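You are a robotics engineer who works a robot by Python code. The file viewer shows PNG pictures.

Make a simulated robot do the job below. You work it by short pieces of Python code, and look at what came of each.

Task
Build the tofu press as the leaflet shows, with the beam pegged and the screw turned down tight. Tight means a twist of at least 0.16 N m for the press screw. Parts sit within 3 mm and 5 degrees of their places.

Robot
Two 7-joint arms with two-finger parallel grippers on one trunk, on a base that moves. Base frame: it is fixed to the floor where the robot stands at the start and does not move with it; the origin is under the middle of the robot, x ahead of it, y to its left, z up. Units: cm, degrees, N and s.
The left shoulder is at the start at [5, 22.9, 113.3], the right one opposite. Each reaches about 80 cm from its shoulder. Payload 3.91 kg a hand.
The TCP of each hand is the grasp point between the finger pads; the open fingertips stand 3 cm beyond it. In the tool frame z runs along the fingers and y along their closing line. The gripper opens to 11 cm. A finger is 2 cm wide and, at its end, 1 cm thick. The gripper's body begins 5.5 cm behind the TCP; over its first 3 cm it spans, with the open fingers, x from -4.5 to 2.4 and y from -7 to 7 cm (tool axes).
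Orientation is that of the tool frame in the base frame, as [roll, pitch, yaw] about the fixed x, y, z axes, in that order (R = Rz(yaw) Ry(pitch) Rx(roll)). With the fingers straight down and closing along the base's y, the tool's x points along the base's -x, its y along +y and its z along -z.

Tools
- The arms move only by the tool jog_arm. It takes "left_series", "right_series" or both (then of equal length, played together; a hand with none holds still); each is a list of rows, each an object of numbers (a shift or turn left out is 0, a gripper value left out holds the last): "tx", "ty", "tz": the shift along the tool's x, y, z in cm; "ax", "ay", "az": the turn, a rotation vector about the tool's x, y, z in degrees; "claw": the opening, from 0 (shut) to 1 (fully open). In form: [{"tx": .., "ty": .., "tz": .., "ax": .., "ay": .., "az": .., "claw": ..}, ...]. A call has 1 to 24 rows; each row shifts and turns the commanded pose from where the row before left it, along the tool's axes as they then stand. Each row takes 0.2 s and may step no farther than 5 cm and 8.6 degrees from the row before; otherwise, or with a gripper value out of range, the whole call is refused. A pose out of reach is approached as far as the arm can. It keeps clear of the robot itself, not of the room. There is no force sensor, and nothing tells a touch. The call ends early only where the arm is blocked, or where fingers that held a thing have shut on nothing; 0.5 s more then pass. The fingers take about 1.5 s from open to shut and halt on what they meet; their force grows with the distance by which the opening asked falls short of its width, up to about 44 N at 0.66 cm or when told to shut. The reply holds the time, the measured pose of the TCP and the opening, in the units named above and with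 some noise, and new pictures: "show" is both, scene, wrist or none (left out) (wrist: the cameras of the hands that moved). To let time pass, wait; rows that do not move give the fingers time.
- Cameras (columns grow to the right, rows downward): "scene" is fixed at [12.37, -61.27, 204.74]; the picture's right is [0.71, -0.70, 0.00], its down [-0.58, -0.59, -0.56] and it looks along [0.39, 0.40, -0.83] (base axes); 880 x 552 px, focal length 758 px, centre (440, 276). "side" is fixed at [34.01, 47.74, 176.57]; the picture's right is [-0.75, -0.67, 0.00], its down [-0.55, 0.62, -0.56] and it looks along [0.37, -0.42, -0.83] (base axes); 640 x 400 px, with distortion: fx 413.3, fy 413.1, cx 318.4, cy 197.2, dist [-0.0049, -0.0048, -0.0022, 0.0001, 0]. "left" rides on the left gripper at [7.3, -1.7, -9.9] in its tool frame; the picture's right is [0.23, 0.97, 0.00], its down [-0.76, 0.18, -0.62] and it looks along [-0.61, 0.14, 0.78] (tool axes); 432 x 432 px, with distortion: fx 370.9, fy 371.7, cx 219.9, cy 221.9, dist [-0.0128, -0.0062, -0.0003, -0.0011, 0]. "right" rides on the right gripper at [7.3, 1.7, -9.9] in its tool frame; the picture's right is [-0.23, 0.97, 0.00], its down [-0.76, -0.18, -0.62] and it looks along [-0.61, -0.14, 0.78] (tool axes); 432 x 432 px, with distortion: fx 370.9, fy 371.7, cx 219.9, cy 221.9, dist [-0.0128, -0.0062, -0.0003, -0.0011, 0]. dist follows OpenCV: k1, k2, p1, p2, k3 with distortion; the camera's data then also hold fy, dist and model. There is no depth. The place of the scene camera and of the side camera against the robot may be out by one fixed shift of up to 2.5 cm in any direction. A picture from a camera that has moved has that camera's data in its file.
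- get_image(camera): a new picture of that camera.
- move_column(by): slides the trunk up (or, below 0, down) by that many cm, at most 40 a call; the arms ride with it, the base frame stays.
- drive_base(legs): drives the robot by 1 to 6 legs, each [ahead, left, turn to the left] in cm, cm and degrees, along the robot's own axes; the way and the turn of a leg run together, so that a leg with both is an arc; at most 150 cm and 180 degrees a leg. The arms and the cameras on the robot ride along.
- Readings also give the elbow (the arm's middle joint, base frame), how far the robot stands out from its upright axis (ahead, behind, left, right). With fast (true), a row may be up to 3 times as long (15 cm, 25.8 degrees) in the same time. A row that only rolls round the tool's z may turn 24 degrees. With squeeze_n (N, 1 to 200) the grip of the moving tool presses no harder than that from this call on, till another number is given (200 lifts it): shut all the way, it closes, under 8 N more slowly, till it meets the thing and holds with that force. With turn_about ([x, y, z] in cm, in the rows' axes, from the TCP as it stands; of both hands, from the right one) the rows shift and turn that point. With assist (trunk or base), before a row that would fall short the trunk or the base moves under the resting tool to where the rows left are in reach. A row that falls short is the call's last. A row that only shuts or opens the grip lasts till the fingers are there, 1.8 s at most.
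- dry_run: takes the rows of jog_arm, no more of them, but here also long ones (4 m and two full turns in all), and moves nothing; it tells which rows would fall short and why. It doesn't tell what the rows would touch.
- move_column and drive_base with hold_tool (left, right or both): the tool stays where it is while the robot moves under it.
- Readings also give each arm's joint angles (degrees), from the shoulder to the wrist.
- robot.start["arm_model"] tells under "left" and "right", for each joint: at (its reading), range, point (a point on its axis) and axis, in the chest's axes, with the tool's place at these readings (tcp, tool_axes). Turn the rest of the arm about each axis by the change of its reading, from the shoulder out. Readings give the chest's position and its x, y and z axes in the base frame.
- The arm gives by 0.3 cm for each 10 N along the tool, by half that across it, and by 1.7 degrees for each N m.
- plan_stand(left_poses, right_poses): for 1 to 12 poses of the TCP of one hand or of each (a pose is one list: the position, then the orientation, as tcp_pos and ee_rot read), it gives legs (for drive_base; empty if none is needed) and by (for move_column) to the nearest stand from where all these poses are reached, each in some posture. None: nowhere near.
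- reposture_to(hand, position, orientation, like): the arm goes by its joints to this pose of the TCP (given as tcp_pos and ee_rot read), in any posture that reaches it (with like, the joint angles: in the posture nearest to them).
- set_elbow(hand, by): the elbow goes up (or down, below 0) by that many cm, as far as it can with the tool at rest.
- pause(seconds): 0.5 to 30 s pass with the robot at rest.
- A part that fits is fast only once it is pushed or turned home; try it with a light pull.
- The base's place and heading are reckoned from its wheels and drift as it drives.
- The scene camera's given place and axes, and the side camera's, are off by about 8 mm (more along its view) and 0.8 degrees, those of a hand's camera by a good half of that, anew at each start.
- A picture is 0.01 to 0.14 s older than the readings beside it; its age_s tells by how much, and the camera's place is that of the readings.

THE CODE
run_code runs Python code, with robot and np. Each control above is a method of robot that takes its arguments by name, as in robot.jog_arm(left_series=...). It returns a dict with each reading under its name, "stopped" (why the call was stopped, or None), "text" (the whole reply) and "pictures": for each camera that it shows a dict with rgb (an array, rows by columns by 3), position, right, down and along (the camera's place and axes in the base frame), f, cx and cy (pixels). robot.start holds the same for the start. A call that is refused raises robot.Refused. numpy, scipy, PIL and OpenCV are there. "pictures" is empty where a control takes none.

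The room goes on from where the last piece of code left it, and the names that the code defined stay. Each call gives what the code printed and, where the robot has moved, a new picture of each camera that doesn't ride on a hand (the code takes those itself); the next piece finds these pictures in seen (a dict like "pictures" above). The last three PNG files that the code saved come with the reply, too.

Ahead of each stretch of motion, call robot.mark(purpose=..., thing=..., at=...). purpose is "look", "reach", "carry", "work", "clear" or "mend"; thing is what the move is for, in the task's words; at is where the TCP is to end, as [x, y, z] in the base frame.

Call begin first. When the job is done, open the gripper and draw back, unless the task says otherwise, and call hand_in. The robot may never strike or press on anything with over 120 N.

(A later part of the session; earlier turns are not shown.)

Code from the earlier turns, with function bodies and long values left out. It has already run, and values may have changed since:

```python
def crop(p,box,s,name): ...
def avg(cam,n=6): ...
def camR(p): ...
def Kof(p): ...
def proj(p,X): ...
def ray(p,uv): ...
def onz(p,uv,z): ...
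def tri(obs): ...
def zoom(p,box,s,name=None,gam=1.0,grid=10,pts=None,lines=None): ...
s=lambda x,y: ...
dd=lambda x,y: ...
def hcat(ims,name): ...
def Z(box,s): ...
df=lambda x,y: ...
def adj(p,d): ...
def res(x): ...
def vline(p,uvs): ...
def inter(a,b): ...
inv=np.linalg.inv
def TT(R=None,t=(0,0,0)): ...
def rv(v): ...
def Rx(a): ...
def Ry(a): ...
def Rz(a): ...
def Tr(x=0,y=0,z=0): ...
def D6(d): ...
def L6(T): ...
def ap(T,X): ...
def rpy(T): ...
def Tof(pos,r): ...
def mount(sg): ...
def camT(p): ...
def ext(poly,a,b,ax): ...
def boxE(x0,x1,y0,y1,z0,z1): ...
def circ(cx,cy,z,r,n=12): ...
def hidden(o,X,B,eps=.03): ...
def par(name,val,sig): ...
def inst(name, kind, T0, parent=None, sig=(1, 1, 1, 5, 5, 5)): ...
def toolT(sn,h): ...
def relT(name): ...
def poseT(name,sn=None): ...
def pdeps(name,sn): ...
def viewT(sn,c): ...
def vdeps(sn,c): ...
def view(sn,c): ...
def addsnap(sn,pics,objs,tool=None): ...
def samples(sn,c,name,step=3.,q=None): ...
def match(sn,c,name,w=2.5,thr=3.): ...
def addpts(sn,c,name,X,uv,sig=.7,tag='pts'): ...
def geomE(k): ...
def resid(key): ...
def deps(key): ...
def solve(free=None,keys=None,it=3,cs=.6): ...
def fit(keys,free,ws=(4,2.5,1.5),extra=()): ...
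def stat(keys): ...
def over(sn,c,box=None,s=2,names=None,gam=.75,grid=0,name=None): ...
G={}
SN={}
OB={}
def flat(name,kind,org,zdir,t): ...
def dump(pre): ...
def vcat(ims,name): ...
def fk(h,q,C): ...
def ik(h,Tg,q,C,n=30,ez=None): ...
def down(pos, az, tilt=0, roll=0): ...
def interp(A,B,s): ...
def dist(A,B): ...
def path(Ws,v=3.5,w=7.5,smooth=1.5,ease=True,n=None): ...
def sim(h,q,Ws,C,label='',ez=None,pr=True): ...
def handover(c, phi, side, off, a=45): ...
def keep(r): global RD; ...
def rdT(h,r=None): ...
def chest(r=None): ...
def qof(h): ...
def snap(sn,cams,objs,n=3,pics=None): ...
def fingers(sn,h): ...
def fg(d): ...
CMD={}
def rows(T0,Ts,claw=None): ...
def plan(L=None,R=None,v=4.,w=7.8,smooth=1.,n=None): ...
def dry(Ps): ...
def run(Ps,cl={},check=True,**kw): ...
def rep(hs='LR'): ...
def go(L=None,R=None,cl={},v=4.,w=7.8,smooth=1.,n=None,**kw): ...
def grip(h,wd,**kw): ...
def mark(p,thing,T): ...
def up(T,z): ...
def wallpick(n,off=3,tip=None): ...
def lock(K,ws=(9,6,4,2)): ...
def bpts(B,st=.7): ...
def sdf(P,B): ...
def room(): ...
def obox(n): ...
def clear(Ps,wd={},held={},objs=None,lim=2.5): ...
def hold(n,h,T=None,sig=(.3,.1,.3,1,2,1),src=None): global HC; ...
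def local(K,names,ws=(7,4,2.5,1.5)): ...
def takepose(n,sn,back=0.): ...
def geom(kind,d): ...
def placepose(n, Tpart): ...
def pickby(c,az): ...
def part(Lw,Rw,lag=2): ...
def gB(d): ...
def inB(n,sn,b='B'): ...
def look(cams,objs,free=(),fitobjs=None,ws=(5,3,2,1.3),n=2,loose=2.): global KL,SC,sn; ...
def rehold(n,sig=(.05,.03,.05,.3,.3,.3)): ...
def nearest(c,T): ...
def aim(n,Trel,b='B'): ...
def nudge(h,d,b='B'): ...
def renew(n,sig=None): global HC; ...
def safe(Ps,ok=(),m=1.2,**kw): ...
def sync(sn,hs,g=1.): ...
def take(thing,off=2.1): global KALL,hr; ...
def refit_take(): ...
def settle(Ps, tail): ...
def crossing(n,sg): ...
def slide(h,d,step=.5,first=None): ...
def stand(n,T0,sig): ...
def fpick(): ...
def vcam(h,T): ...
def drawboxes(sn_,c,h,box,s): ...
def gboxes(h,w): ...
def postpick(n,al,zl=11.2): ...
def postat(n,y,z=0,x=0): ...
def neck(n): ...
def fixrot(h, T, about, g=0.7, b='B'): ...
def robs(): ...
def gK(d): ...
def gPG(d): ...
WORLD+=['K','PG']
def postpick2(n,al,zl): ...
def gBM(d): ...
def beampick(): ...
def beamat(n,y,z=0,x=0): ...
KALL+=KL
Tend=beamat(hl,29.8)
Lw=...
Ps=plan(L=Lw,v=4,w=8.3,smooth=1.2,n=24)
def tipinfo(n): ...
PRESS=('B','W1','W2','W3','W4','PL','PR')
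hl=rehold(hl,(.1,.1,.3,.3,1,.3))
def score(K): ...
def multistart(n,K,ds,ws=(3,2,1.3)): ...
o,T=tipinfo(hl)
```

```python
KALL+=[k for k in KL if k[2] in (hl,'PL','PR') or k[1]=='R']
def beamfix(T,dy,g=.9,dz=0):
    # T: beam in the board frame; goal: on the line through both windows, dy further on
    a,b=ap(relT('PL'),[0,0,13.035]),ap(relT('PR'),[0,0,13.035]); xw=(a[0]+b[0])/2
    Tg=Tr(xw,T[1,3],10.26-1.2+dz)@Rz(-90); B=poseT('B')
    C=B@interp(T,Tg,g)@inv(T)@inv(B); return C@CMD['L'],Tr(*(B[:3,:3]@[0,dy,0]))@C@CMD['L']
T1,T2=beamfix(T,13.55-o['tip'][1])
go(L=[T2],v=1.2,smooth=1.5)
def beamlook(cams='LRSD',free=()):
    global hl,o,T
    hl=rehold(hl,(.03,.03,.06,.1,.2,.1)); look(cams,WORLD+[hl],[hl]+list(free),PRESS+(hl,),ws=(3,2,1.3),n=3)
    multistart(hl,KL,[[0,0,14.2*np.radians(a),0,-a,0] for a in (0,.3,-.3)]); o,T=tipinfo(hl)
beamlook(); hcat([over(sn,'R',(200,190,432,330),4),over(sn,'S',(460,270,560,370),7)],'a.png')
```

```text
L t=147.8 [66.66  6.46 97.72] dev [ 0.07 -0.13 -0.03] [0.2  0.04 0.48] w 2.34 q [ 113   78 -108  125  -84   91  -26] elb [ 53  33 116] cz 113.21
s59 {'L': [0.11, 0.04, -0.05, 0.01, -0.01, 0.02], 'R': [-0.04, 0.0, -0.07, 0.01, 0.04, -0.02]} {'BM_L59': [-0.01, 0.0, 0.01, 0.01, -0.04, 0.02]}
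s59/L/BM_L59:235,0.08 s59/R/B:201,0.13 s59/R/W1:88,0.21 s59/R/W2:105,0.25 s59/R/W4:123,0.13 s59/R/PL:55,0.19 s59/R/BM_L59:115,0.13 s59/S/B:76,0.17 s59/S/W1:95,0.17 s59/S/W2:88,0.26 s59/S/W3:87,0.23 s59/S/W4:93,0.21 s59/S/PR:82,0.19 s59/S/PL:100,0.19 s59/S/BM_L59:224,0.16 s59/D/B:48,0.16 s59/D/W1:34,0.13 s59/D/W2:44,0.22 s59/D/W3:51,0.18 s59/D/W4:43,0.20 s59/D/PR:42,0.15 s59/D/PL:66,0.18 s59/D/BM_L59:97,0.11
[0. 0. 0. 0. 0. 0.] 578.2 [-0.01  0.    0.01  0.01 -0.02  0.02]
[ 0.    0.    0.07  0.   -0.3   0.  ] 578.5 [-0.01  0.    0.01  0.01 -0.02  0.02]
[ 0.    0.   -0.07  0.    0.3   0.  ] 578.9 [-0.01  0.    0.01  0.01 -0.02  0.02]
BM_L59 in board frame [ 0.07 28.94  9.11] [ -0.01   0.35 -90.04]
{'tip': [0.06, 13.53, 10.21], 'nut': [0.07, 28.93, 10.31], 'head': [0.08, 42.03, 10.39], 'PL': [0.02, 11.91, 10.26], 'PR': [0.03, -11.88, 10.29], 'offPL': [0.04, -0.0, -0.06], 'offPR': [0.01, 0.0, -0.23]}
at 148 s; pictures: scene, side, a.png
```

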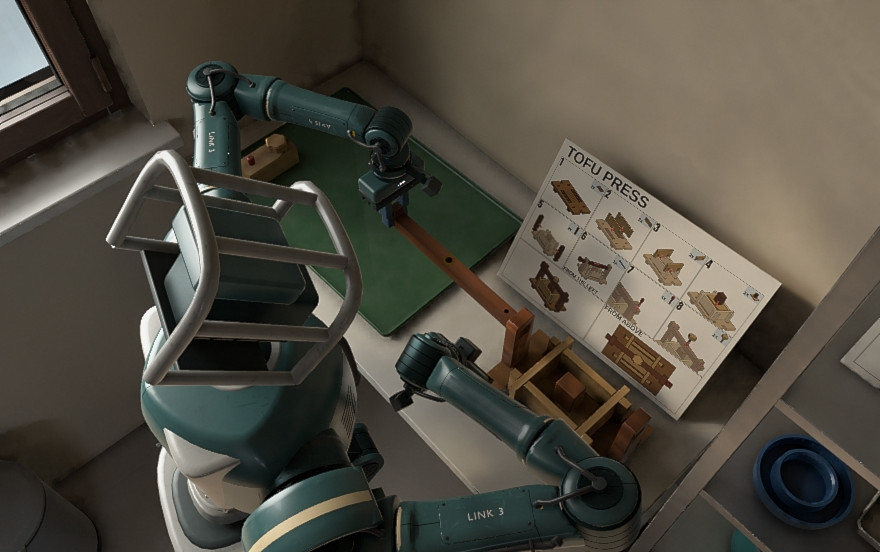

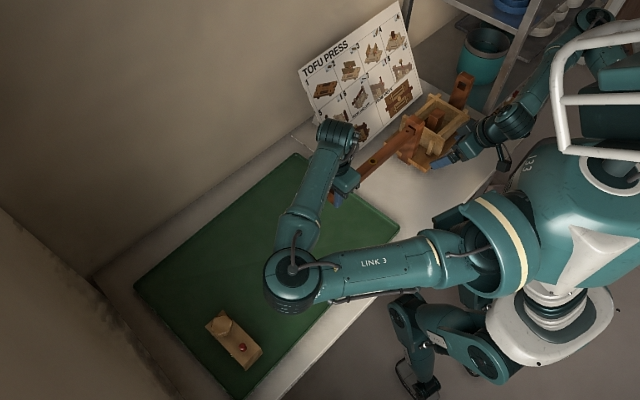

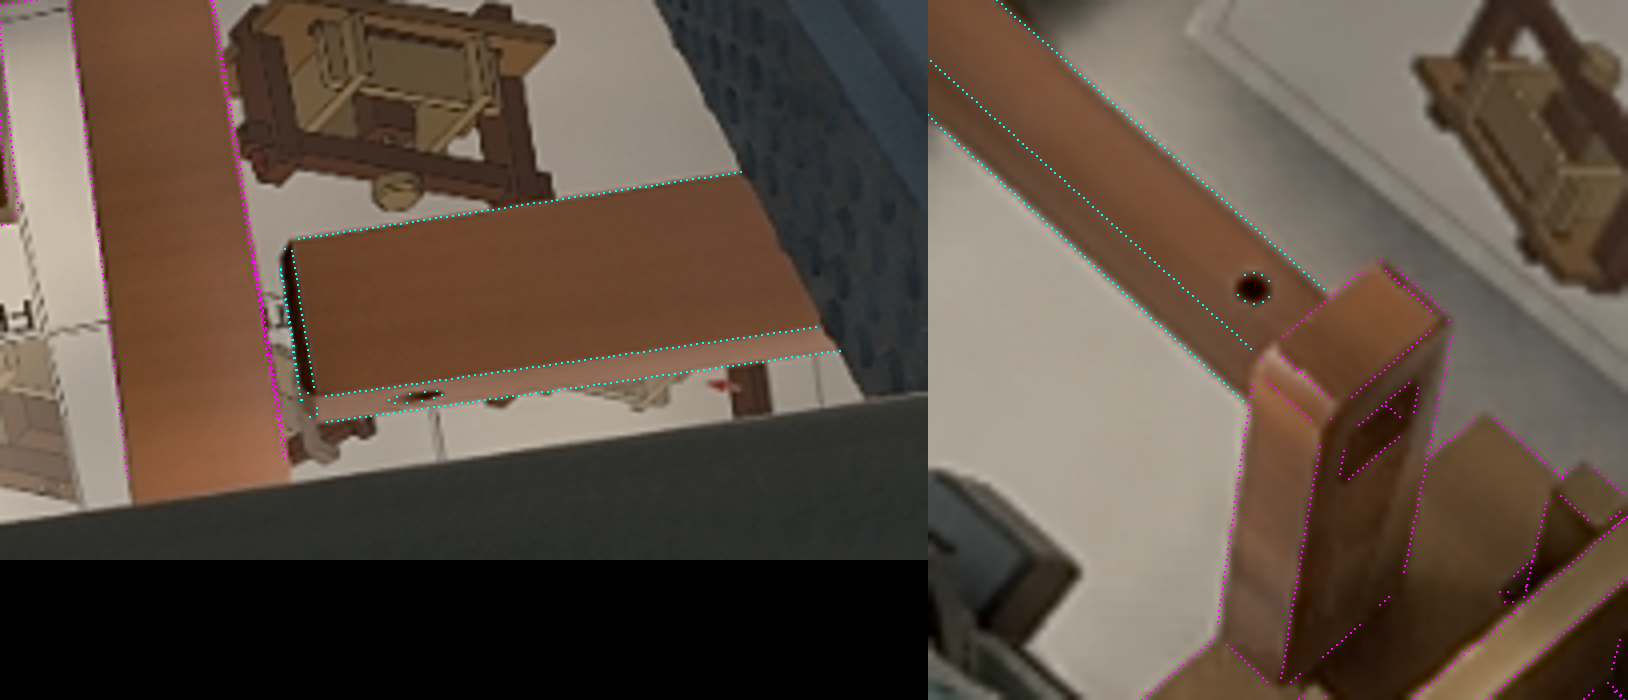

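```python
KALL+=[k for k in KL if k[2] in (hl,'PL','PR') or k[1]=='R']
mark('work','beam',beamat(hl,0))
def feed(T,dy,step,g=.7,dz=0,**kw):
    T1,T2=beamfix(T,dy,g,dz); n=int(np.ceil(abs(dy)/step)); return [interp(T1,T2,(i+1)/n) for i in range(n)]
run({'L':feed(T,-4,.4)})
renew('PL',(.05,.1,.05,2,.5,1)); beamlook(free=['PL']); inB('PL',sn); robs(); over(sn,'R',name='a.png')
```

```text
L t=150.2 [66.43  2.54 97.63] dev [ 0.03 -0.07 -0.03] [ 0.04 -0.05  0.45] w 2.34 q [ 111   71 -107  124  -83   88  -20] elb [ 56  31 117] cz 113.21
s60 {'L': [0.13, -0.06, 0.01, 0.01, -0.01, 0.02], 'R': [-0.04, 0.01, -0.07, 0.01, 0.03, -0.01]} {'BM_L61': [-0.01, 0.0, 0.01, 0.02, -0.04, 0.01], 'PL': [-0.0, -0.01, 0.0, -0.05, 0.04, 0.05]}
s60/L/BM_L61:242,0.08 s60/R/B:201,0.13 s60/R/W1:87,0.23 s60/R/W2:104,0.30 s60/R/W4:123,0.15 s60/R/PL:58,0.26 s60/R/BM_L61:128,0.13 s60/S/B:73,0.22 s60/S/W1:94,0.18 s60/S/W2:86,0.27 s60/S/W3:87,0.24 s60/S/W4:91,0.22 s60/S/PR:81,0.18 s60/S/PL:81,0.17 s60/S/BM_L61:222,0.18 s60/D/B:48,0.16 s60/D/W1:34,0.10 s60/D/W2:45,0.23 s60/D/W3:50,0.16 s60/D/W4:42,0.21 s60/D/PR:41,0.20 s60/D/PL:61,0.16 s60/D/BM_L61:75,0.21
[0. 0. 0. 0. 0. 0.] 568.6 [-0.    0.    0.01  0.01 -0.06  0.01]
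[ 0.    0.    0.07  0.   -0.3   0.  ] 569.8 [-0.    0.    0.01  0.01 -0.06  0.01]
[ 0.    0.   -0.07  0.    0.3   0.  ] 568.8 [-0.    0.    0.01  0.01 -0.06  0.01]
BM_L61 in board frame [ 0.   24.97  9.12] [  0.08  -0.02 -90.03]
{'tip': [-0.01, 9.57, 10.32], 'nut': [-0.0, 24.97, 10.32], 'head': [0.0, 38.07, 10.31], 'PL': [0.02, 11.92, 10.26], 'PR': [0.03, -11.88, 10.29], 'offPL': [-0.03, -0.0, 0.06], 'offPR': [-0.05, 0.0, 0.04]}
PL in board frame [ 0.   11.92 -2.77] [0.03 0.09 0.16]
right hand in board frame [-11.61  11.38  10.7 ] [ 179.69   31.23 -177.86]
at 150 s; pictures: scene, side, a.png
```

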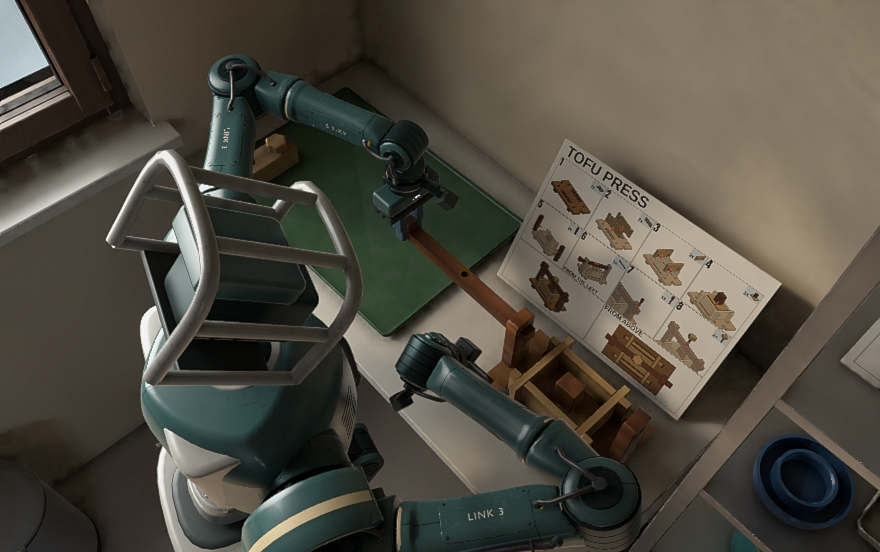

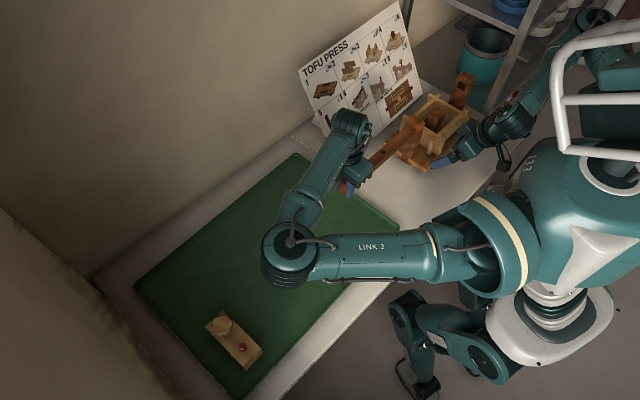

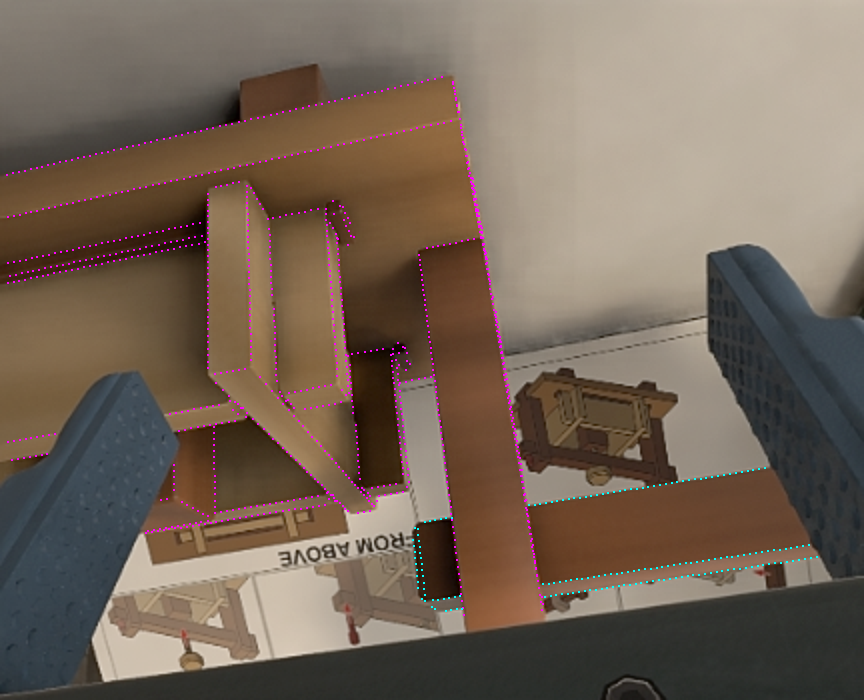

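```python
KALL+=[k for k in KL if k[2] in (hl,'PL','PR') or k[1]=='R']
run({'L':feed(T,-10,1.,g=.6)})
renew('PL',(.05,.1,.05,2,.5,1)); beamlook(free=['PL']); inB('PL',sn); robs(); over(sn,'R',name='a.png')
key2=ap(poseT('B'),[[-7.5,-13,0],[0,-12,0],[0,-10,10.3],[0,-13.9,11.5],[0,-13.9,16.5],[0,0,11.5],[0,0,17]])
for pos,az,ti in (((53.5,-47,99),180,36),((53.5,-48,101),180,30),((53,-48,100),180,34)):
    T_=down(pos,az,ti); q=vcam('R',T_); print(pos,az,ti,q['position'],proj(q,key2).round().astype(int).tolist()); sim('R',qof('R'),[T_],chest(),'park')
```

```text
L t=152.5 [65.99 -7.55 97.42] dev [-0.04 -0.16 -0.21] [0.03 0.   0.44] w 2.34 q [ 108   51 -105  118  -80   84   -7] elb [ 62  22 120] cz 113.21
s61 {'L': [0.08, -0.06, -0.18, 0.0, -0.0, 0.04], 'R': [-0.04, -0.01, -0.05, 0.02, 0.02, -0.02]} {'BM_L63': [0.04, 0.01, 0.03, 0.02, 0.01, 0.03], 'PL': [0.0, 0.0, -0.0, 0.01, 0.03, -0.0]}
s61/L/BM_L63:260,0.08 s61/R/B:201,0.13 s61/R/W1:88,0.19 s61/R/W2:103,0.37 s61/R/W4:123,0.17 s61/R/PL:57,0.23 s61/R/BM_L63:230,0.14 s61/S/B:65,0.20 s61/S/W1:86,0.17 s61/S/W2:87,0.27 s61/S/W3:85,0.24 s61/S/W4:71,0.17 s61/S/PR:83,0.21 s61/S/PL:81,0.15 s61/S/BM_L63:260,0.18 s61/D/B:35,0.19 s61/D/W1:33,0.33 s61/D/W2:46,0.24 s61/D/W3:43,0.18 s61/D/W4:43,0.13 s61/D/PR:43,0.19 s61/D/PL:64,0.18 s61/D/BM_L63:54,0.22
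[0. 0. 0. 0. 0. 0.] 691.0 [0.05 0.01 0.02 0.02 0.01 0.03]
[ 0.    0.    0.07  0.   -0.3   0.  ] 690.8 [0.05 0.01 0.02 0.02 0.01 0.03]
[ 0.    0.   -0.07  0.    0.3   0.  ] 690.9 [0.05 0.01 0.02 0.02 0.01 0.03]
BM_L63 in board frame [ 0.01 14.93  9.06] [  0.01  -0.04 -90.07]
{'tip': [-0.01, -0.47, 10.27], 'nut': [0.01, 14.93, 10.26], 'head': [0.02, 28.03, 10.25], 'PL': [0.03, 11.92, 10.26], 'PR': [0.03, -11.88, 10.29], 'offPL': [-0.03, -0.0, -0.0], 'offPR': [-0.06, 0.0, -0.02]}
PL in board frame [ 0.01 11.93 -2.78] [0.03 0.11 0.16]
right hand in board frame [-11.6   11.38  10.68] [ 179.72   31.25 -177.84]
(53.5, -47, 99) 180 36 [ 41.83 -44.71 102.46] [[145, 4], [194, 85], [241, 215], [184, 243], [192, 323], [407, 207], [433, 298]]
R park      err 0.0 marg   2 minj6  61 [ 110   73 -108  137 -113   61 -129] elb [ 19 -66 116] wr [ 42 -47 114]
(53.5, -48, 101) 180 30 [ 42.26 -45.71 105.66] [[170, 1], [211, 86], [256, 203], [199, 229], [206, 306], [419, 194], [449, 281]]
R park      err 0.0 marg   4 minj6  68 [ 112   71 -104  132 -101   68 -135] elb [ 20 -66 117] wr [ 44 -48 117]
(53, -48, 100) 180 34 [ 41.46 -45.71 103.86] [[168, 2], [209, 83], [256, 207], [200, 233], [209, 311], [419, 198], [446, 286]]
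R park      err 0.0 marg   3 minj6  63 [ 111   74 -107  136 -108   63 -133] elb [ 18 -66 116] wr [ 42 -48 116]
at 153 s; pictures: scene, side, a.png
```

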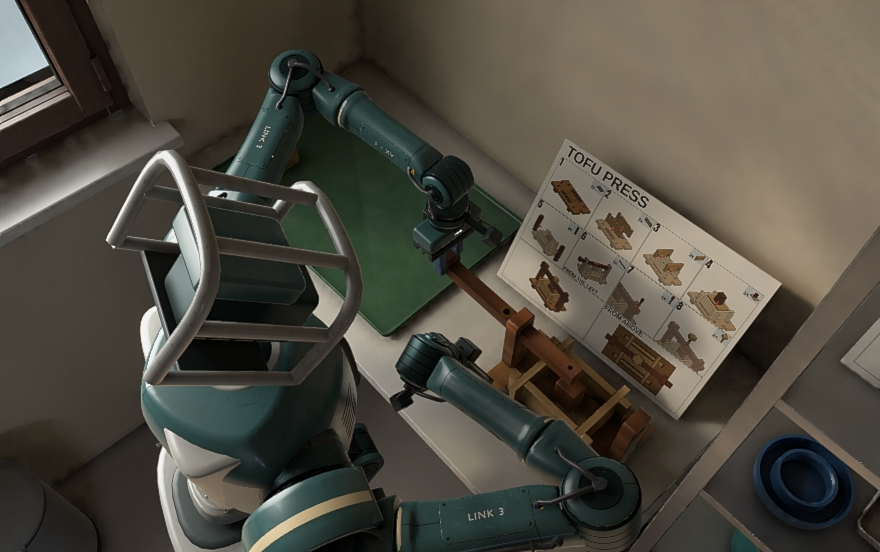

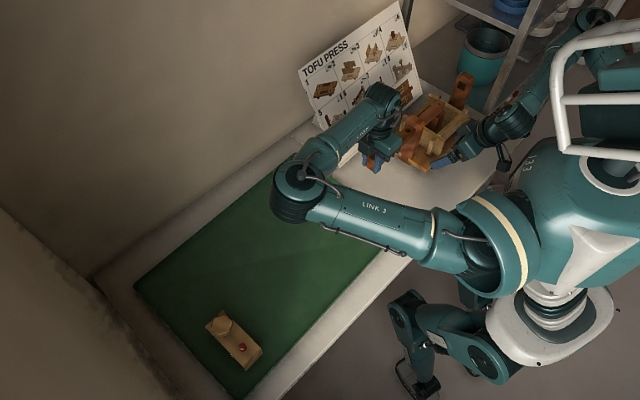

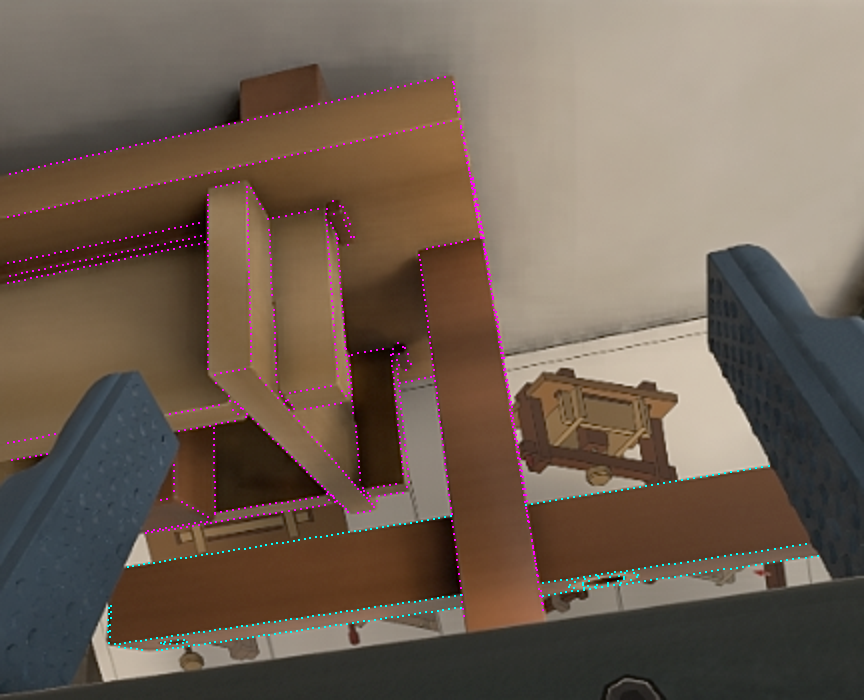

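```python
KALL+=[k for k in KL if k[2] in (hl,'PL','PR') or k[1]=='R']
Tobs3=down((52.5,-50,101),180,31)
Pl=feed(T,-10.25-o['tip'][1],.85,g=.6); Ps={'L':Pl,'R':path([CMD['R'],Tobs3],4,7,1.5,n=len(Pl))}
out=clear(Ps,held={'L':hl},lim=4); assert all(v[0]>2 for k,v in out.items() if k[0]=='R')
run(Ps)
renew('PL',(.05,.1,.05,2,.5,1)); renew('PR',(.03,.03,.03,.3,.2,.3))
look('R',WORLD,[],PRESS,ws=(6,4,2)); g=G['v:%s:R'%sn].copy()
beamlook(free=['PL','PR']); inB('PL',sn); inB('PR',sn); robs(); hcat([over(sn,h) for h in 'LR'],'a.png')
```

```text
rows 12 close: {'Lheld-W4': (3.01, 4), 'Lheld-FB': (1.9, 0), 'Lheld-PL': (-0.11, 0), 'Rfing-W4': (3.5, 0), 'Lheld-W3': (3.03, 11), 'Lheld-PR': (0.61, 11), 'Rfing-shelf': (2.32, 11)}
L t=155.4 [ 65.8  -17.36  97.63] dev [ 0.13 -0.2  -0.01] [ 0.  -0.   0.4] w 2.34 q [ 105   32 -102  106  -79   82    0] elb [ 65  13 120] cz 113.49
R t=155.4 [ 52.38 -50.13 100.97] dev [-0.12 -0.13 -0.03] [-0.   0.1  0.2] w 10.97 q [ 111   76 -104  133 -101   67 -140] elb [ 17 -66 116] cz 113.49
s62 {'R': [-0.08, -0.03, -0.02, 0.03, -0.01, -0.03]} {}
s62/R/B:50,0.24 s62/R/W1:70,0.12 s62/R/W2:108,0.28 s62/R/W3:98,0.23 s62/R/PR:112,0.26
s63 {'L': [0.03, 0.02, -0.07, -0.03, -0.01, 0.05], 'R': [-0.07, -0.04, -0.02, -0.01, 0.0, -0.0]} {'BM_L66': [-0.0, 0.01, 0.01, -0.01, -0.04, 0.04], 'PL': [0.01, -0.01, 0.05, 0.89, -0.05, 0.54], 'PR': [-0.01, -0.0, -0.0, 0.08, -0.04, 0.02]}
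s63/L/B:10,0.10 s63/L/PL:19,0.32 s63/L/BM_L66:239,0.09 s63/R/B:49,0.23 s63/R/W1:57,0.10 s63/R/W2:106,0.24 s63/R/W3:97,0.17 s63/R/PR:112,0.19 s63/R/BM_L66:91,0.14 s63/S/B:161,0.17 s63/S/W1:36,0.12 s63/S/W2:91,0.28 s63/S/W3:71,0.19 s63/S/W4:76,0.19 s63/S/PR:81,0.23 s63/S/PL:72,0.48 s63/S/BM_L66:274,0.20 s63/D/B:57,0.17 s63/D/W1:18,0.44 s63/D/W2:47,0.22 s63/D/W3:38,0.20 s63/D/W4:33,0.18 s63/D/PR:25,0.24 s63/D/PL:40,0.21 s63/D/BM_L66:63,0.21
[0. 0. 0. 0. 0. 0.] 530.9 [-0.    0.01  0.01 -0.01 -0.04  0.03]
[ 0.    0.    0.07  0.   -0.3   0.  ] 530.9 [ 0.    0.01  0.01 -0.01 -0.04  0.03]
[ 0.    0.   -0.07  0.    0.3   0.  ] 530.9 [-0.    0.01  0.01 -0.01 -0.04  0.03]
BM_L66 in board frame [0.08 5.18 9.1 ] [ -0.04   0.05 -90.13]
{'tip': [0.05, -10.22, 10.29], 'nut': [0.08, 5.18, 10.3], 'head': [0.11, 18.28, 10.31], 'PL': [0.03, 11.7, 10.31], 'PR': [0.01, -11.9, 10.29], 'offPL': [0.07, 0.0, -0.0], 'offPR': [0.03, -0.0, -0.0]}
PL in board frame [ 0.02 11.91 -2.73] [0.92 0.06 0.7 ]
PR in board frame [  0.03 -11.91  -2.75] [-0.07 -0.07 -0.21]
right hand in board frame [-11.84 -13.78  15.67] [-179.96   30.92 -177.64]
at 155 s; pictures: scene, side, a.png
```

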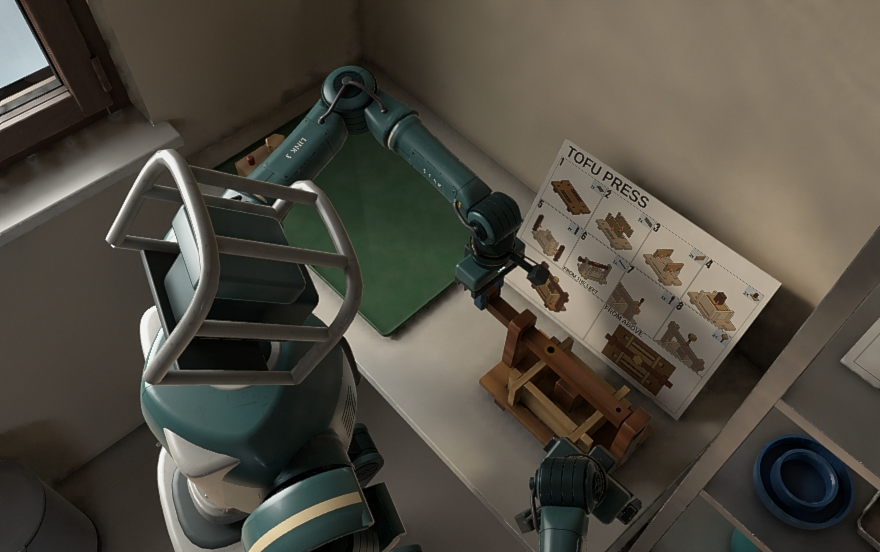

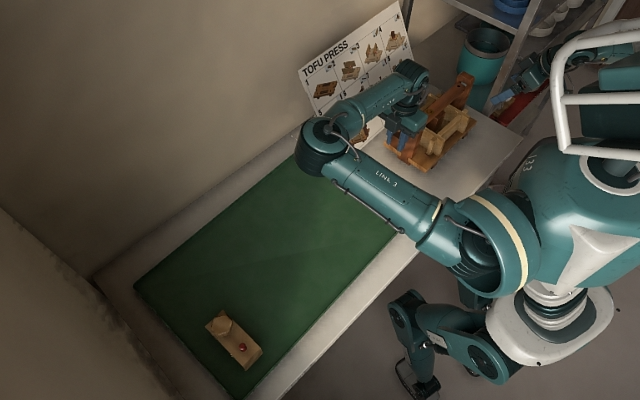

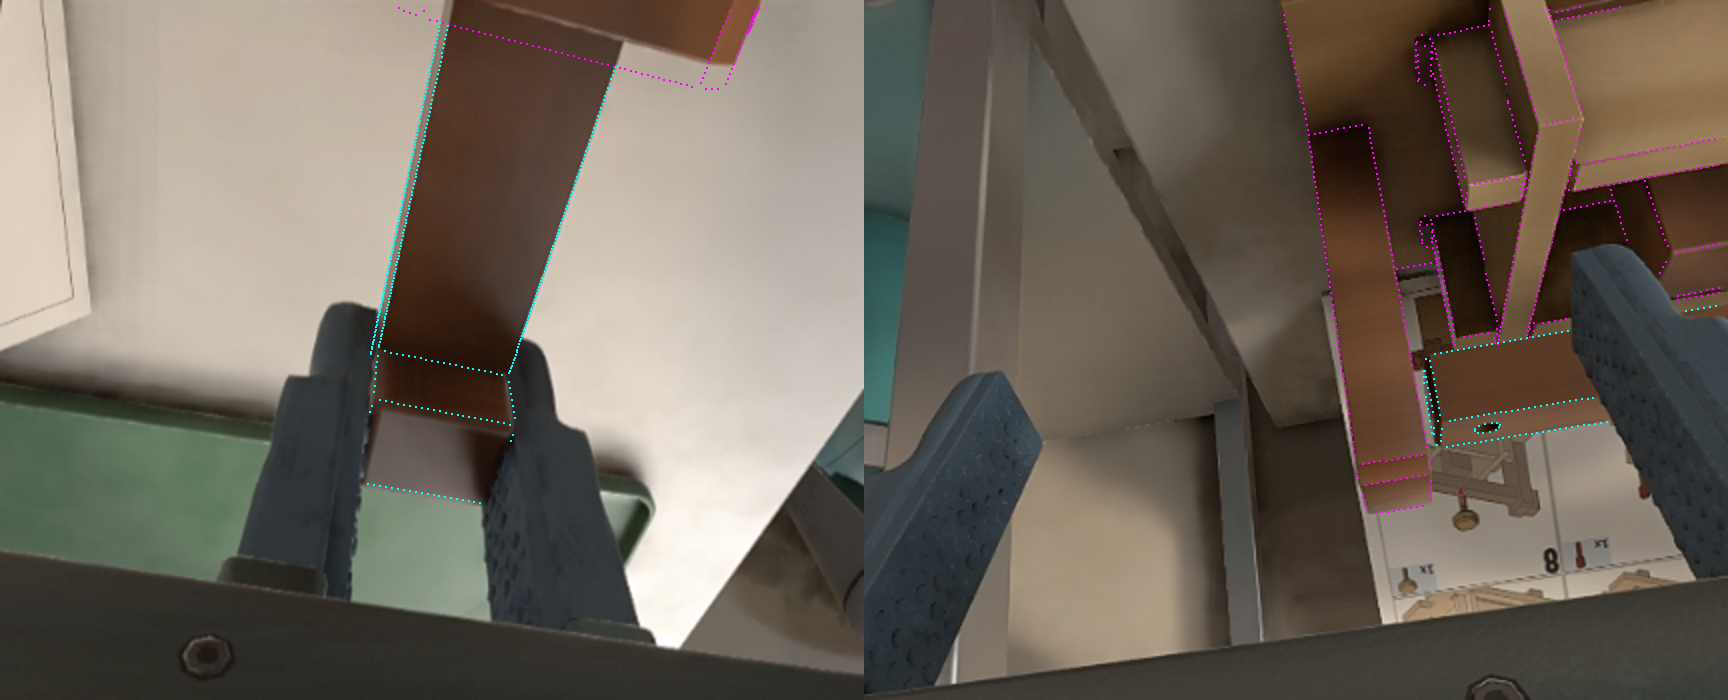

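```python
def postT(y,tilt): return Tr(0.02,y,-.85+abs(np.radians(tilt))*1.1)@Rx(tilt)@Tr(0,0,-1.94)
def fitpost(n,tilts=(-2.4,-1.6,-.8,0,.8,1.6,2.4)):
    y=11.92 if n=='PL' else -11.92; K=[k for k in KL if k[2]==n]; best=None
    for t in tilts:
        stand(n,postT(y,t),(.05,.08,.05,1,.5,1)); fit(K,['p:'+n],(5,3,1.5)); s_=score(K)
        if best is None or s_>best[0]: best=(s_,t,G['p:'+n].copy())
    stand(n,postT(y,best[1]),(.05,.08,.05,1,.5,1)); G['p:'+n]=best[2]; fit(K,['p:'+n],(1.5,1.2)); T=relT(n)
    print(n,'neck',ap(T,[0,0,1.94]),'window',ap(T,[0,0,13.035]),'rpy',rpy(T),stat(K))
fitpost('PL'); local(KL,[hl,'PL'],(1.5,)); o,T=tipinfo(hl)
hcat([over(sn,'L'),over(sn,'S',(470,290,570,390),7)],'a.png')
```

```text
PL neck [ 0.02 11.92 -0.76] window [ 0.03 11.45 10.32] rpy [ 2.42  0.05 -1.02] s63/L/PL:43,0.42 s63/S/PL:80,0.24 s63/D/PL:37,0.25
BM_L66 in board frame [0.08 5.19 9.1 ] [ -0.04   0.07 -90.12]
{'tip': [0.05, -10.21, 10.28], 'nut': [0.08, 5.19, 10.3], 'head': [0.11, 18.29, 10.32], 'PL': [0.02, 11.47, 10.32], 'PR': [0.01, -11.9, 10.29], 'offPL': [0.07, 0.0, -0.01], 'offPR': [0.03, 0.0, -0.01]}
at 155 s; pictures: a.png
```

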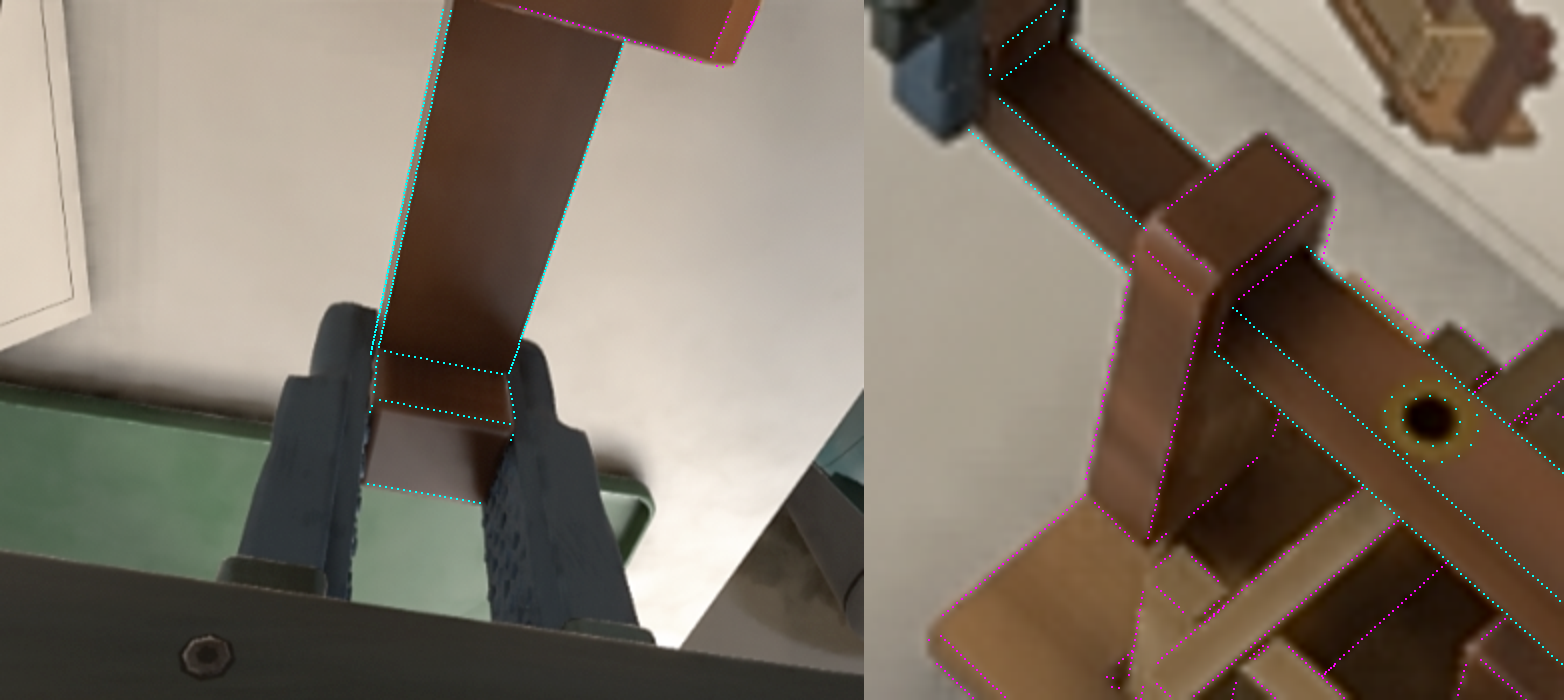

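```python
KALL+=[k for k in KL if k[2] in (hl,'PR') or k[1]=='R']
run({'L':feed(T,.3,.15,g=.9)})
renew('PL',(.05,.1,.05,2,.5,1)); beamlook(); fitpost('PL'); local(KL,[hl,'PL'],(1.5,)); o,T=tipinfo(hl); robs()
```

```text
L t=156.0 [ 65.74 -16.86  97.61] dev [ 0.14 -0.01  0.02] [-0.14 -0.06  0.19] w 2.34 q [ 105   33 -102  107  -79   82    0] elb [ 65  13 120] cz 113.49
s64 {'L': [0.13, -0.01, -0.01, 0.02, -0.0, 0.0], 'R': [-0.07, -0.03, -0.02, -0.02, 0.01, -0.0]} {'BM_L68': [-0.0, -0.0, 0.01, -0.01, 0.0, -0.01]}
s64/L/B:6,0.18 s64/L/PL:9,0.18 s64/L/BM_L68:260,0.08 s64/R/B:50,0.25 s64/R/W1:56,0.12 s64/R/W2:106,0.26 s64/R/W3:95,0.20 s64/R/PR:118,0.21 s64/R/BM_L68:91,0.14 s64/S/B:164,0.18 s64/S/W1:63,0.15 s64/S/W2:89,0.29 s64/S/W3:70,0.21 s64/S/W4:78,0.19 s64/S/PR:80,0.20 s64/S/PL:62,0.42 s64/S/BM_L68:265,0.17 s64/D/B:49,0.20 s64/D/W1:18,0.39 s64/D/W2:47,0.24 s64/D/W3:37,0.17 s64/D/W4:33,0.17 s64/D/PR:27,0.20 s64/D/PL:37,0.48 s64/D/BM_L68:62,0.19
[0. 0. 0. 0. 0. 0.] 544.9 [-0.   -0.    0.   -0.01 -0.01 -0.02]
[ 0.    0.    0.07  0.   -0.3   0.  ] 545.0 [ 0.   -0.    0.   -0.01 -0.01 -0.02]
[ 0.    0.   -0.07  0.    0.3   0.  ] 545.0 [-0.   -0.    0.   -0.01 -0.01 -0.02]
BM_L68 in board frame [0.01 5.47 9.09] [  0.08  -0.1  -90.12]
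{'tip': [-0.03, -9.93, 10.32], 'nut': [0.0, 5.47, 10.29], 'head': [0.03, 18.57, 10.27], 'PL': [0.02, 11.47, 10.32], 'PR': [0.01, -11.9, 10.29], 'offPL': [-0.01, 0.0, -0.04], 'offPR': [-0.05, -0.0, 0.03]}
PL neck [ 0.02 11.98 -0.79] window [ 0.03 11.86 10.31] rpy [0.6  0.02 0.03] s64/L/PL:55,0.18 s64/S/PL:80,0.29 s64/D/PL:38,0.24
BM_L68 in board frame [0.01 5.48 9.09] [  0.07  -0.11 -90.13]
{'tip': [-0.02, -9.92, 10.31], 'nut': [0.01, 5.48, 10.29], 'head': [0.04, 18.58, 10.26], 'PL': [0.03, 11.87, 10.3], 'PR': [0.01, -11.9, 10.29], 'offPL': [-0.01, 0.0, -0.03], 'offPR': [-0.04, -0.0, 0.03]}
right hand in board frame [-11.81 -13.74  15.66] [-179.9    30.91 -177.64]
at 156 s; pictures: scene, side
```

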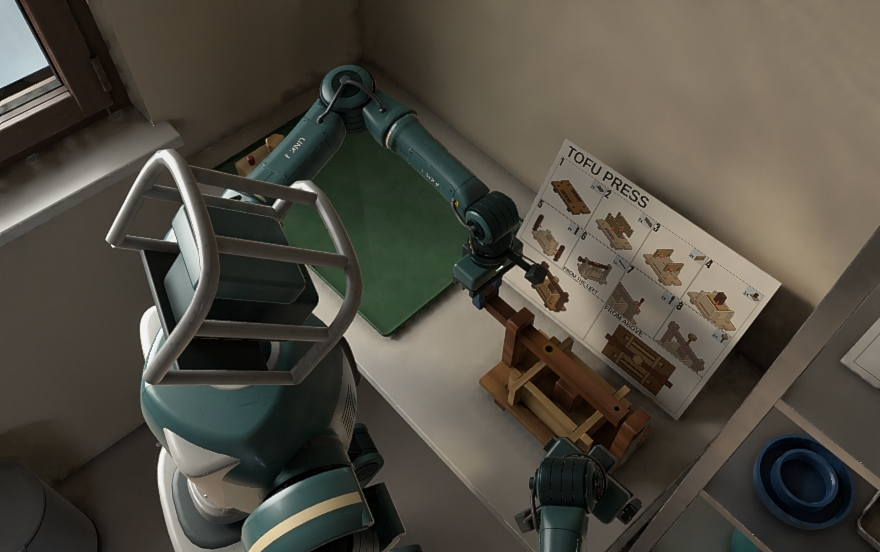

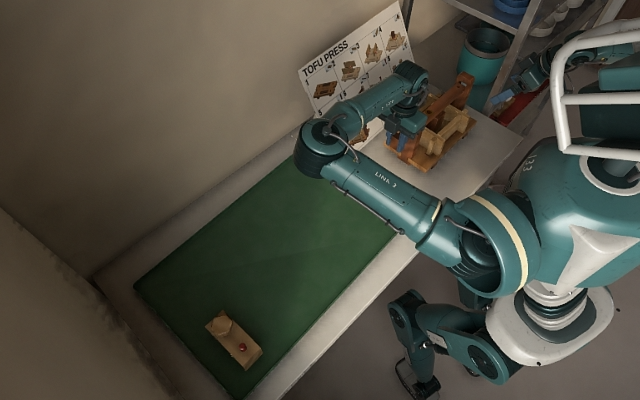

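```python
def posts():
    global o,T,KALL
    KALL+=[k for k in KL if k[2] in (hl,) or k[1]=='R']
    renew('PL'); renew('PR'); beamlook(); fitpost('PL'); fitpost('PR'); local(KL,[hl,'PL','PR'],(1.5,1.2)); o,T=tipinfo(hl); robs()
run({'L':feed(T,-3.6,.3,g=.5)})
posts(); hcat([over(sn,h) for h in 'LR'],'a.png')
```

```text
L t=159.0 [ 65.55 -20.53  97.55] dev [ 0.1  -0.07 -0.04] [-0.09  0.    0.13] w 2.34 q [ 105   26 -103  101  -78   82    1] elb [ 65   9 120] cz 113.45
s65 {'L': [-0.02, -0.08, -0.0, -0.06, 0.02, 0.02], 'R': [-0.07, -0.04, -0.02, -0.01, 0.01, 0.01]} {'BM_L71': [-0.04, -0.01, -0.06, -0.03, 0.05, -0.02]}
s65/L/B:82,0.08 s65/L/PL:78,0.13 s65/L/BM_L71:122,0.25 s65/R/B:51,0.26 s65/R/W1:56,0.10 s65/R/W2:105,0.22 s65/R/W3:95,0.18 s65/R/PR:116,0.25 s65/R/BM_L71:82,0.16 s65/S/B:160,0.14 s65/S/W1:74,0.15 s65/S/W2:94,0.29 s65/S/W3:70,0.21 s65/S/W4:78,0.19 s65/S/PR:74,0.22 s65/S/PL:82,0.43 s65/S/BM_L71:235,0.16 s65/D/B:62,0.17 s65/D/W1:7,0.54 s65/D/W2:47,0.24 s65/D/W3:33,0.28 s65/D/W4:32,0.17 s65/D/PR:24,0.31 s65/D/PL:46,0.19 s65/D/BM_L71:44,0.19
[0. 0. 0. 0. 0. 0.] 335.8 [-0.05 -0.01 -0.06 -0.03  0.06 -0.02]
[ 0.    0.    0.07  0.   -0.3   0.  ] 337.1 [-0.05 -0.01 -0.06 -0.03  0.06 -0.02]
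[ 0.    0.   -0.07  0.    0.3   0.  ] 336.0 [-0.05 -0.01 -0.06 -0.03  0.06 -0.02]
BM_L71 in board frame [0.   2.02 9.08] [ -0.09  -0.08 -90.08]
{'tip': [-0.02, -13.38, 10.3], 'nut': [0.0, 2.02, 10.28], 'head': [0.02, 15.12, 10.26], 'PL': [0.03, 11.87, 10.3], 'PR': [0.01, -11.9, 10.29], 'offPL': [-0.02, 0.0, -0.04], 'offPR': [-0.03, -0.0, 0.01]}
PL neck [ 0.02 11.97 -0.8 ] window [ 0.03 11.75 10.29] rpy [ 1.09  0.05 -0.16] s65/L/PL:164,0.22 s65/S/PL:82,0.21 s65/D/PL:46,0.18
PR neck [  0.01 -11.92  -0.81] window [  0.01 -11.89  10.28] rpy [-0.14 -0.   -0.19] s65/R/PR:117,0.25 s65/S/PR:74,0.23 s65/D/PR:24,0.30
BM_L71 in board frame [-0.01  2.02  9.09] [ -0.04  -0.06 -90.07]
{'tip': [-0.02, -13.38, 10.3], 'nut': [-0.01, 2.02, 10.29], 'head': [0.01, 15.12, 10.27], 'PL': [0.02, 11.75, 10.31], 'PR': [0.01, -11.89, 10.28], 'offPL': [-0.01, 0.0, -0.03], 'offPR': [-0.03, 0.0, 0.02]}
right hand in board frame [-11.81 -13.76  15.66] [-179.95   30.91 -177.67]
at 159 s; pictures: scene, side, a.png
```

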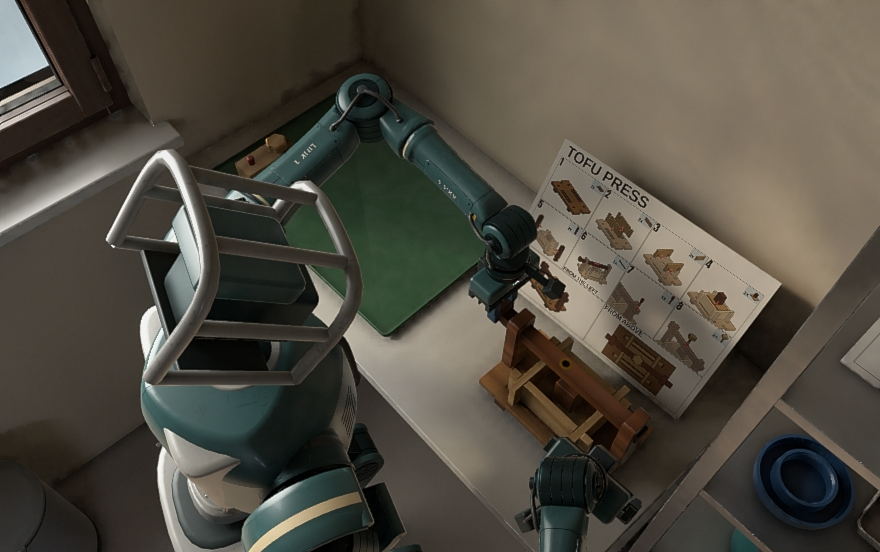

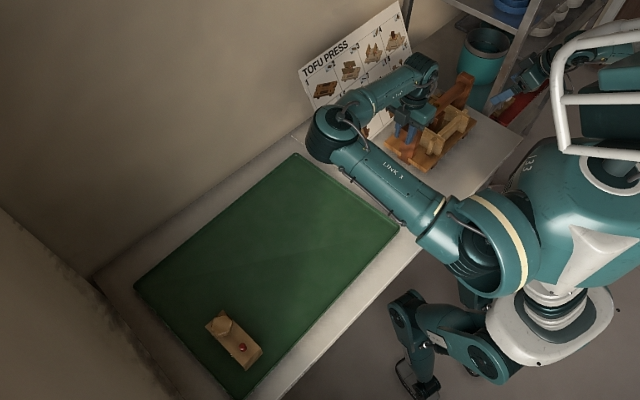

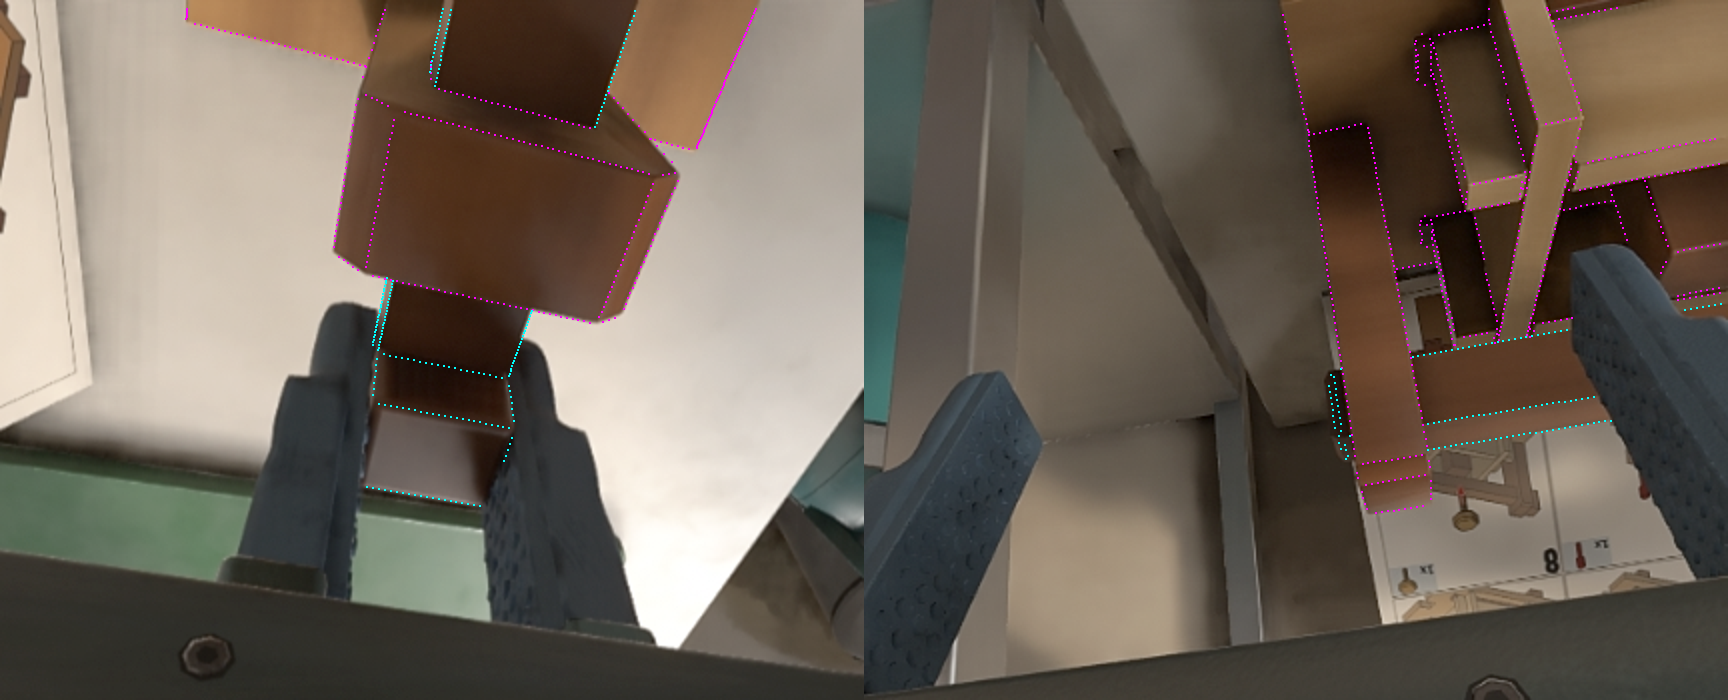

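```python
Ps={'L':feed(T,-2.0,.3,g=.5)}
mark('work','beam',Ps['L'][-1])
run(Ps); posts()
hcat([over(sn,'L',(0,0,432,432),2),over(sn,'R',(0,0,432,432),2)],'a.png')
```

```text
L t=160.9 [ 65.35 -22.5   97.6 ] dev [-0.03 -0.04  0.02] [0.08 0.01 0.09] w 2.34 q [ 105   22 -102   98  -77   82    1] elb [ 66   7 120] cz 113.45
s66 {'L': [0.05, -0.12, 0.06, -0.12, -0.13, 0.07], 'R': [-0.09, -0.02, 0.01, 0.0, 0.02, -0.02]} {'BM_L74': [0.02, -0.0, -0.08, 0.01, 0.4, 0.0]}
s66/L/B:111,0.20 s66/L/W2:36,0.54 s66/L/W4:14,0.13 s66/L/PL:134,0.68 s66/L/BM_L74:161,0.19 s66/R/B:51,0.20 s66/R/W1:55,0.15 s66/R/W2:103,0.26 s66/R/W3:95,0.22 s66/R/PR:120,0.21 s66/R/BM_L74:126,0.17 s66/S/B:163,0.14 s66/S/W1:71,0.21 s66/S/W2:89,0.28 s66/S/W3:70,0.21 s66/S/W4:78,0.19 s66/S/PR:70,0.22 s66/S/PL:77,0.50 s66/S/BM_L74:249,0.17 s66/D/B:56,0.16 s66/D/W1:4,0.39 s66/D/W2:47,0.25 s66/D/W3:28,0.38 s66/D/W4:33,0.16 s66/D/PR:22,0.32 s66/D/PL:38,0.18 s66/D/BM_L74:41,0.22
[0. 0. 0. 0. 0. 0.] 414.9 [ 0.03 -0.   -0.08  0.    0.38  0.01]
[ 0.    0.    0.07  0.   -0.3   0.  ] 414.9 [ 0.03 -0.   -0.08  0.    0.38  0.01]
[ 0.    0.   -0.07  0.    0.3   0.  ] 414.5 [ 0.03 -0.   -0.08  0.    0.38  0.01]
BM_L74 in board frame [-0.03 -0.1   9.08] [ -0.17  -0.16 -90.09]
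{'tip': [-0.05, -15.49, 10.32], 'nut': [-0.03, -0.09, 10.28], 'head': [-0.01, 13.01, 10.24], 'PL': [0.02, 11.75, 10.31], 'PR': [0.01, -11.89, 10.28], 'offPL': [-0.03, 0.0, -0.06], 'offPR': [-0.06, 0.0, 0.03]}
PL neck [-0.01 11.94 -0.84] window [-0.   11.81 10.25] rpy [ 0.66  0.04 -0.45] s66/L/PL:151,0.23 s66/S/PL:76,0.29 s66/D/PL:38,0.15
PR neck [  0.01 -11.93  -0.82] window [  0.01 -11.89  10.27] rpy [-0.21  0.   -0.33] s66/R/PR:120,0.20 s66/S/PR:70,0.23 s66/D/PR:22,0.34
BM_L74 in board frame [-0.05 -0.07  9.09] [ -0.02  -0.08 -90.  ]
{'tip': [-0.05, -15.47, 10.32], 'nut': [-0.05, -0.07, 10.29], 'head': [-0.05, 13.03, 10.28], 'PL': [-0.04, 11.83, 10.27], 'PR': [0.01, -11.89, 10.27], 'offPL': [-0.01, 0.0, 0.0], 'offPR': [-0.06, -0.0, 0.04]}
right hand in board frame [-11.78 -13.73  15.64] [-179.87   30.91 -177.63]
at 161 s; pictures: scene, side, a.png
```

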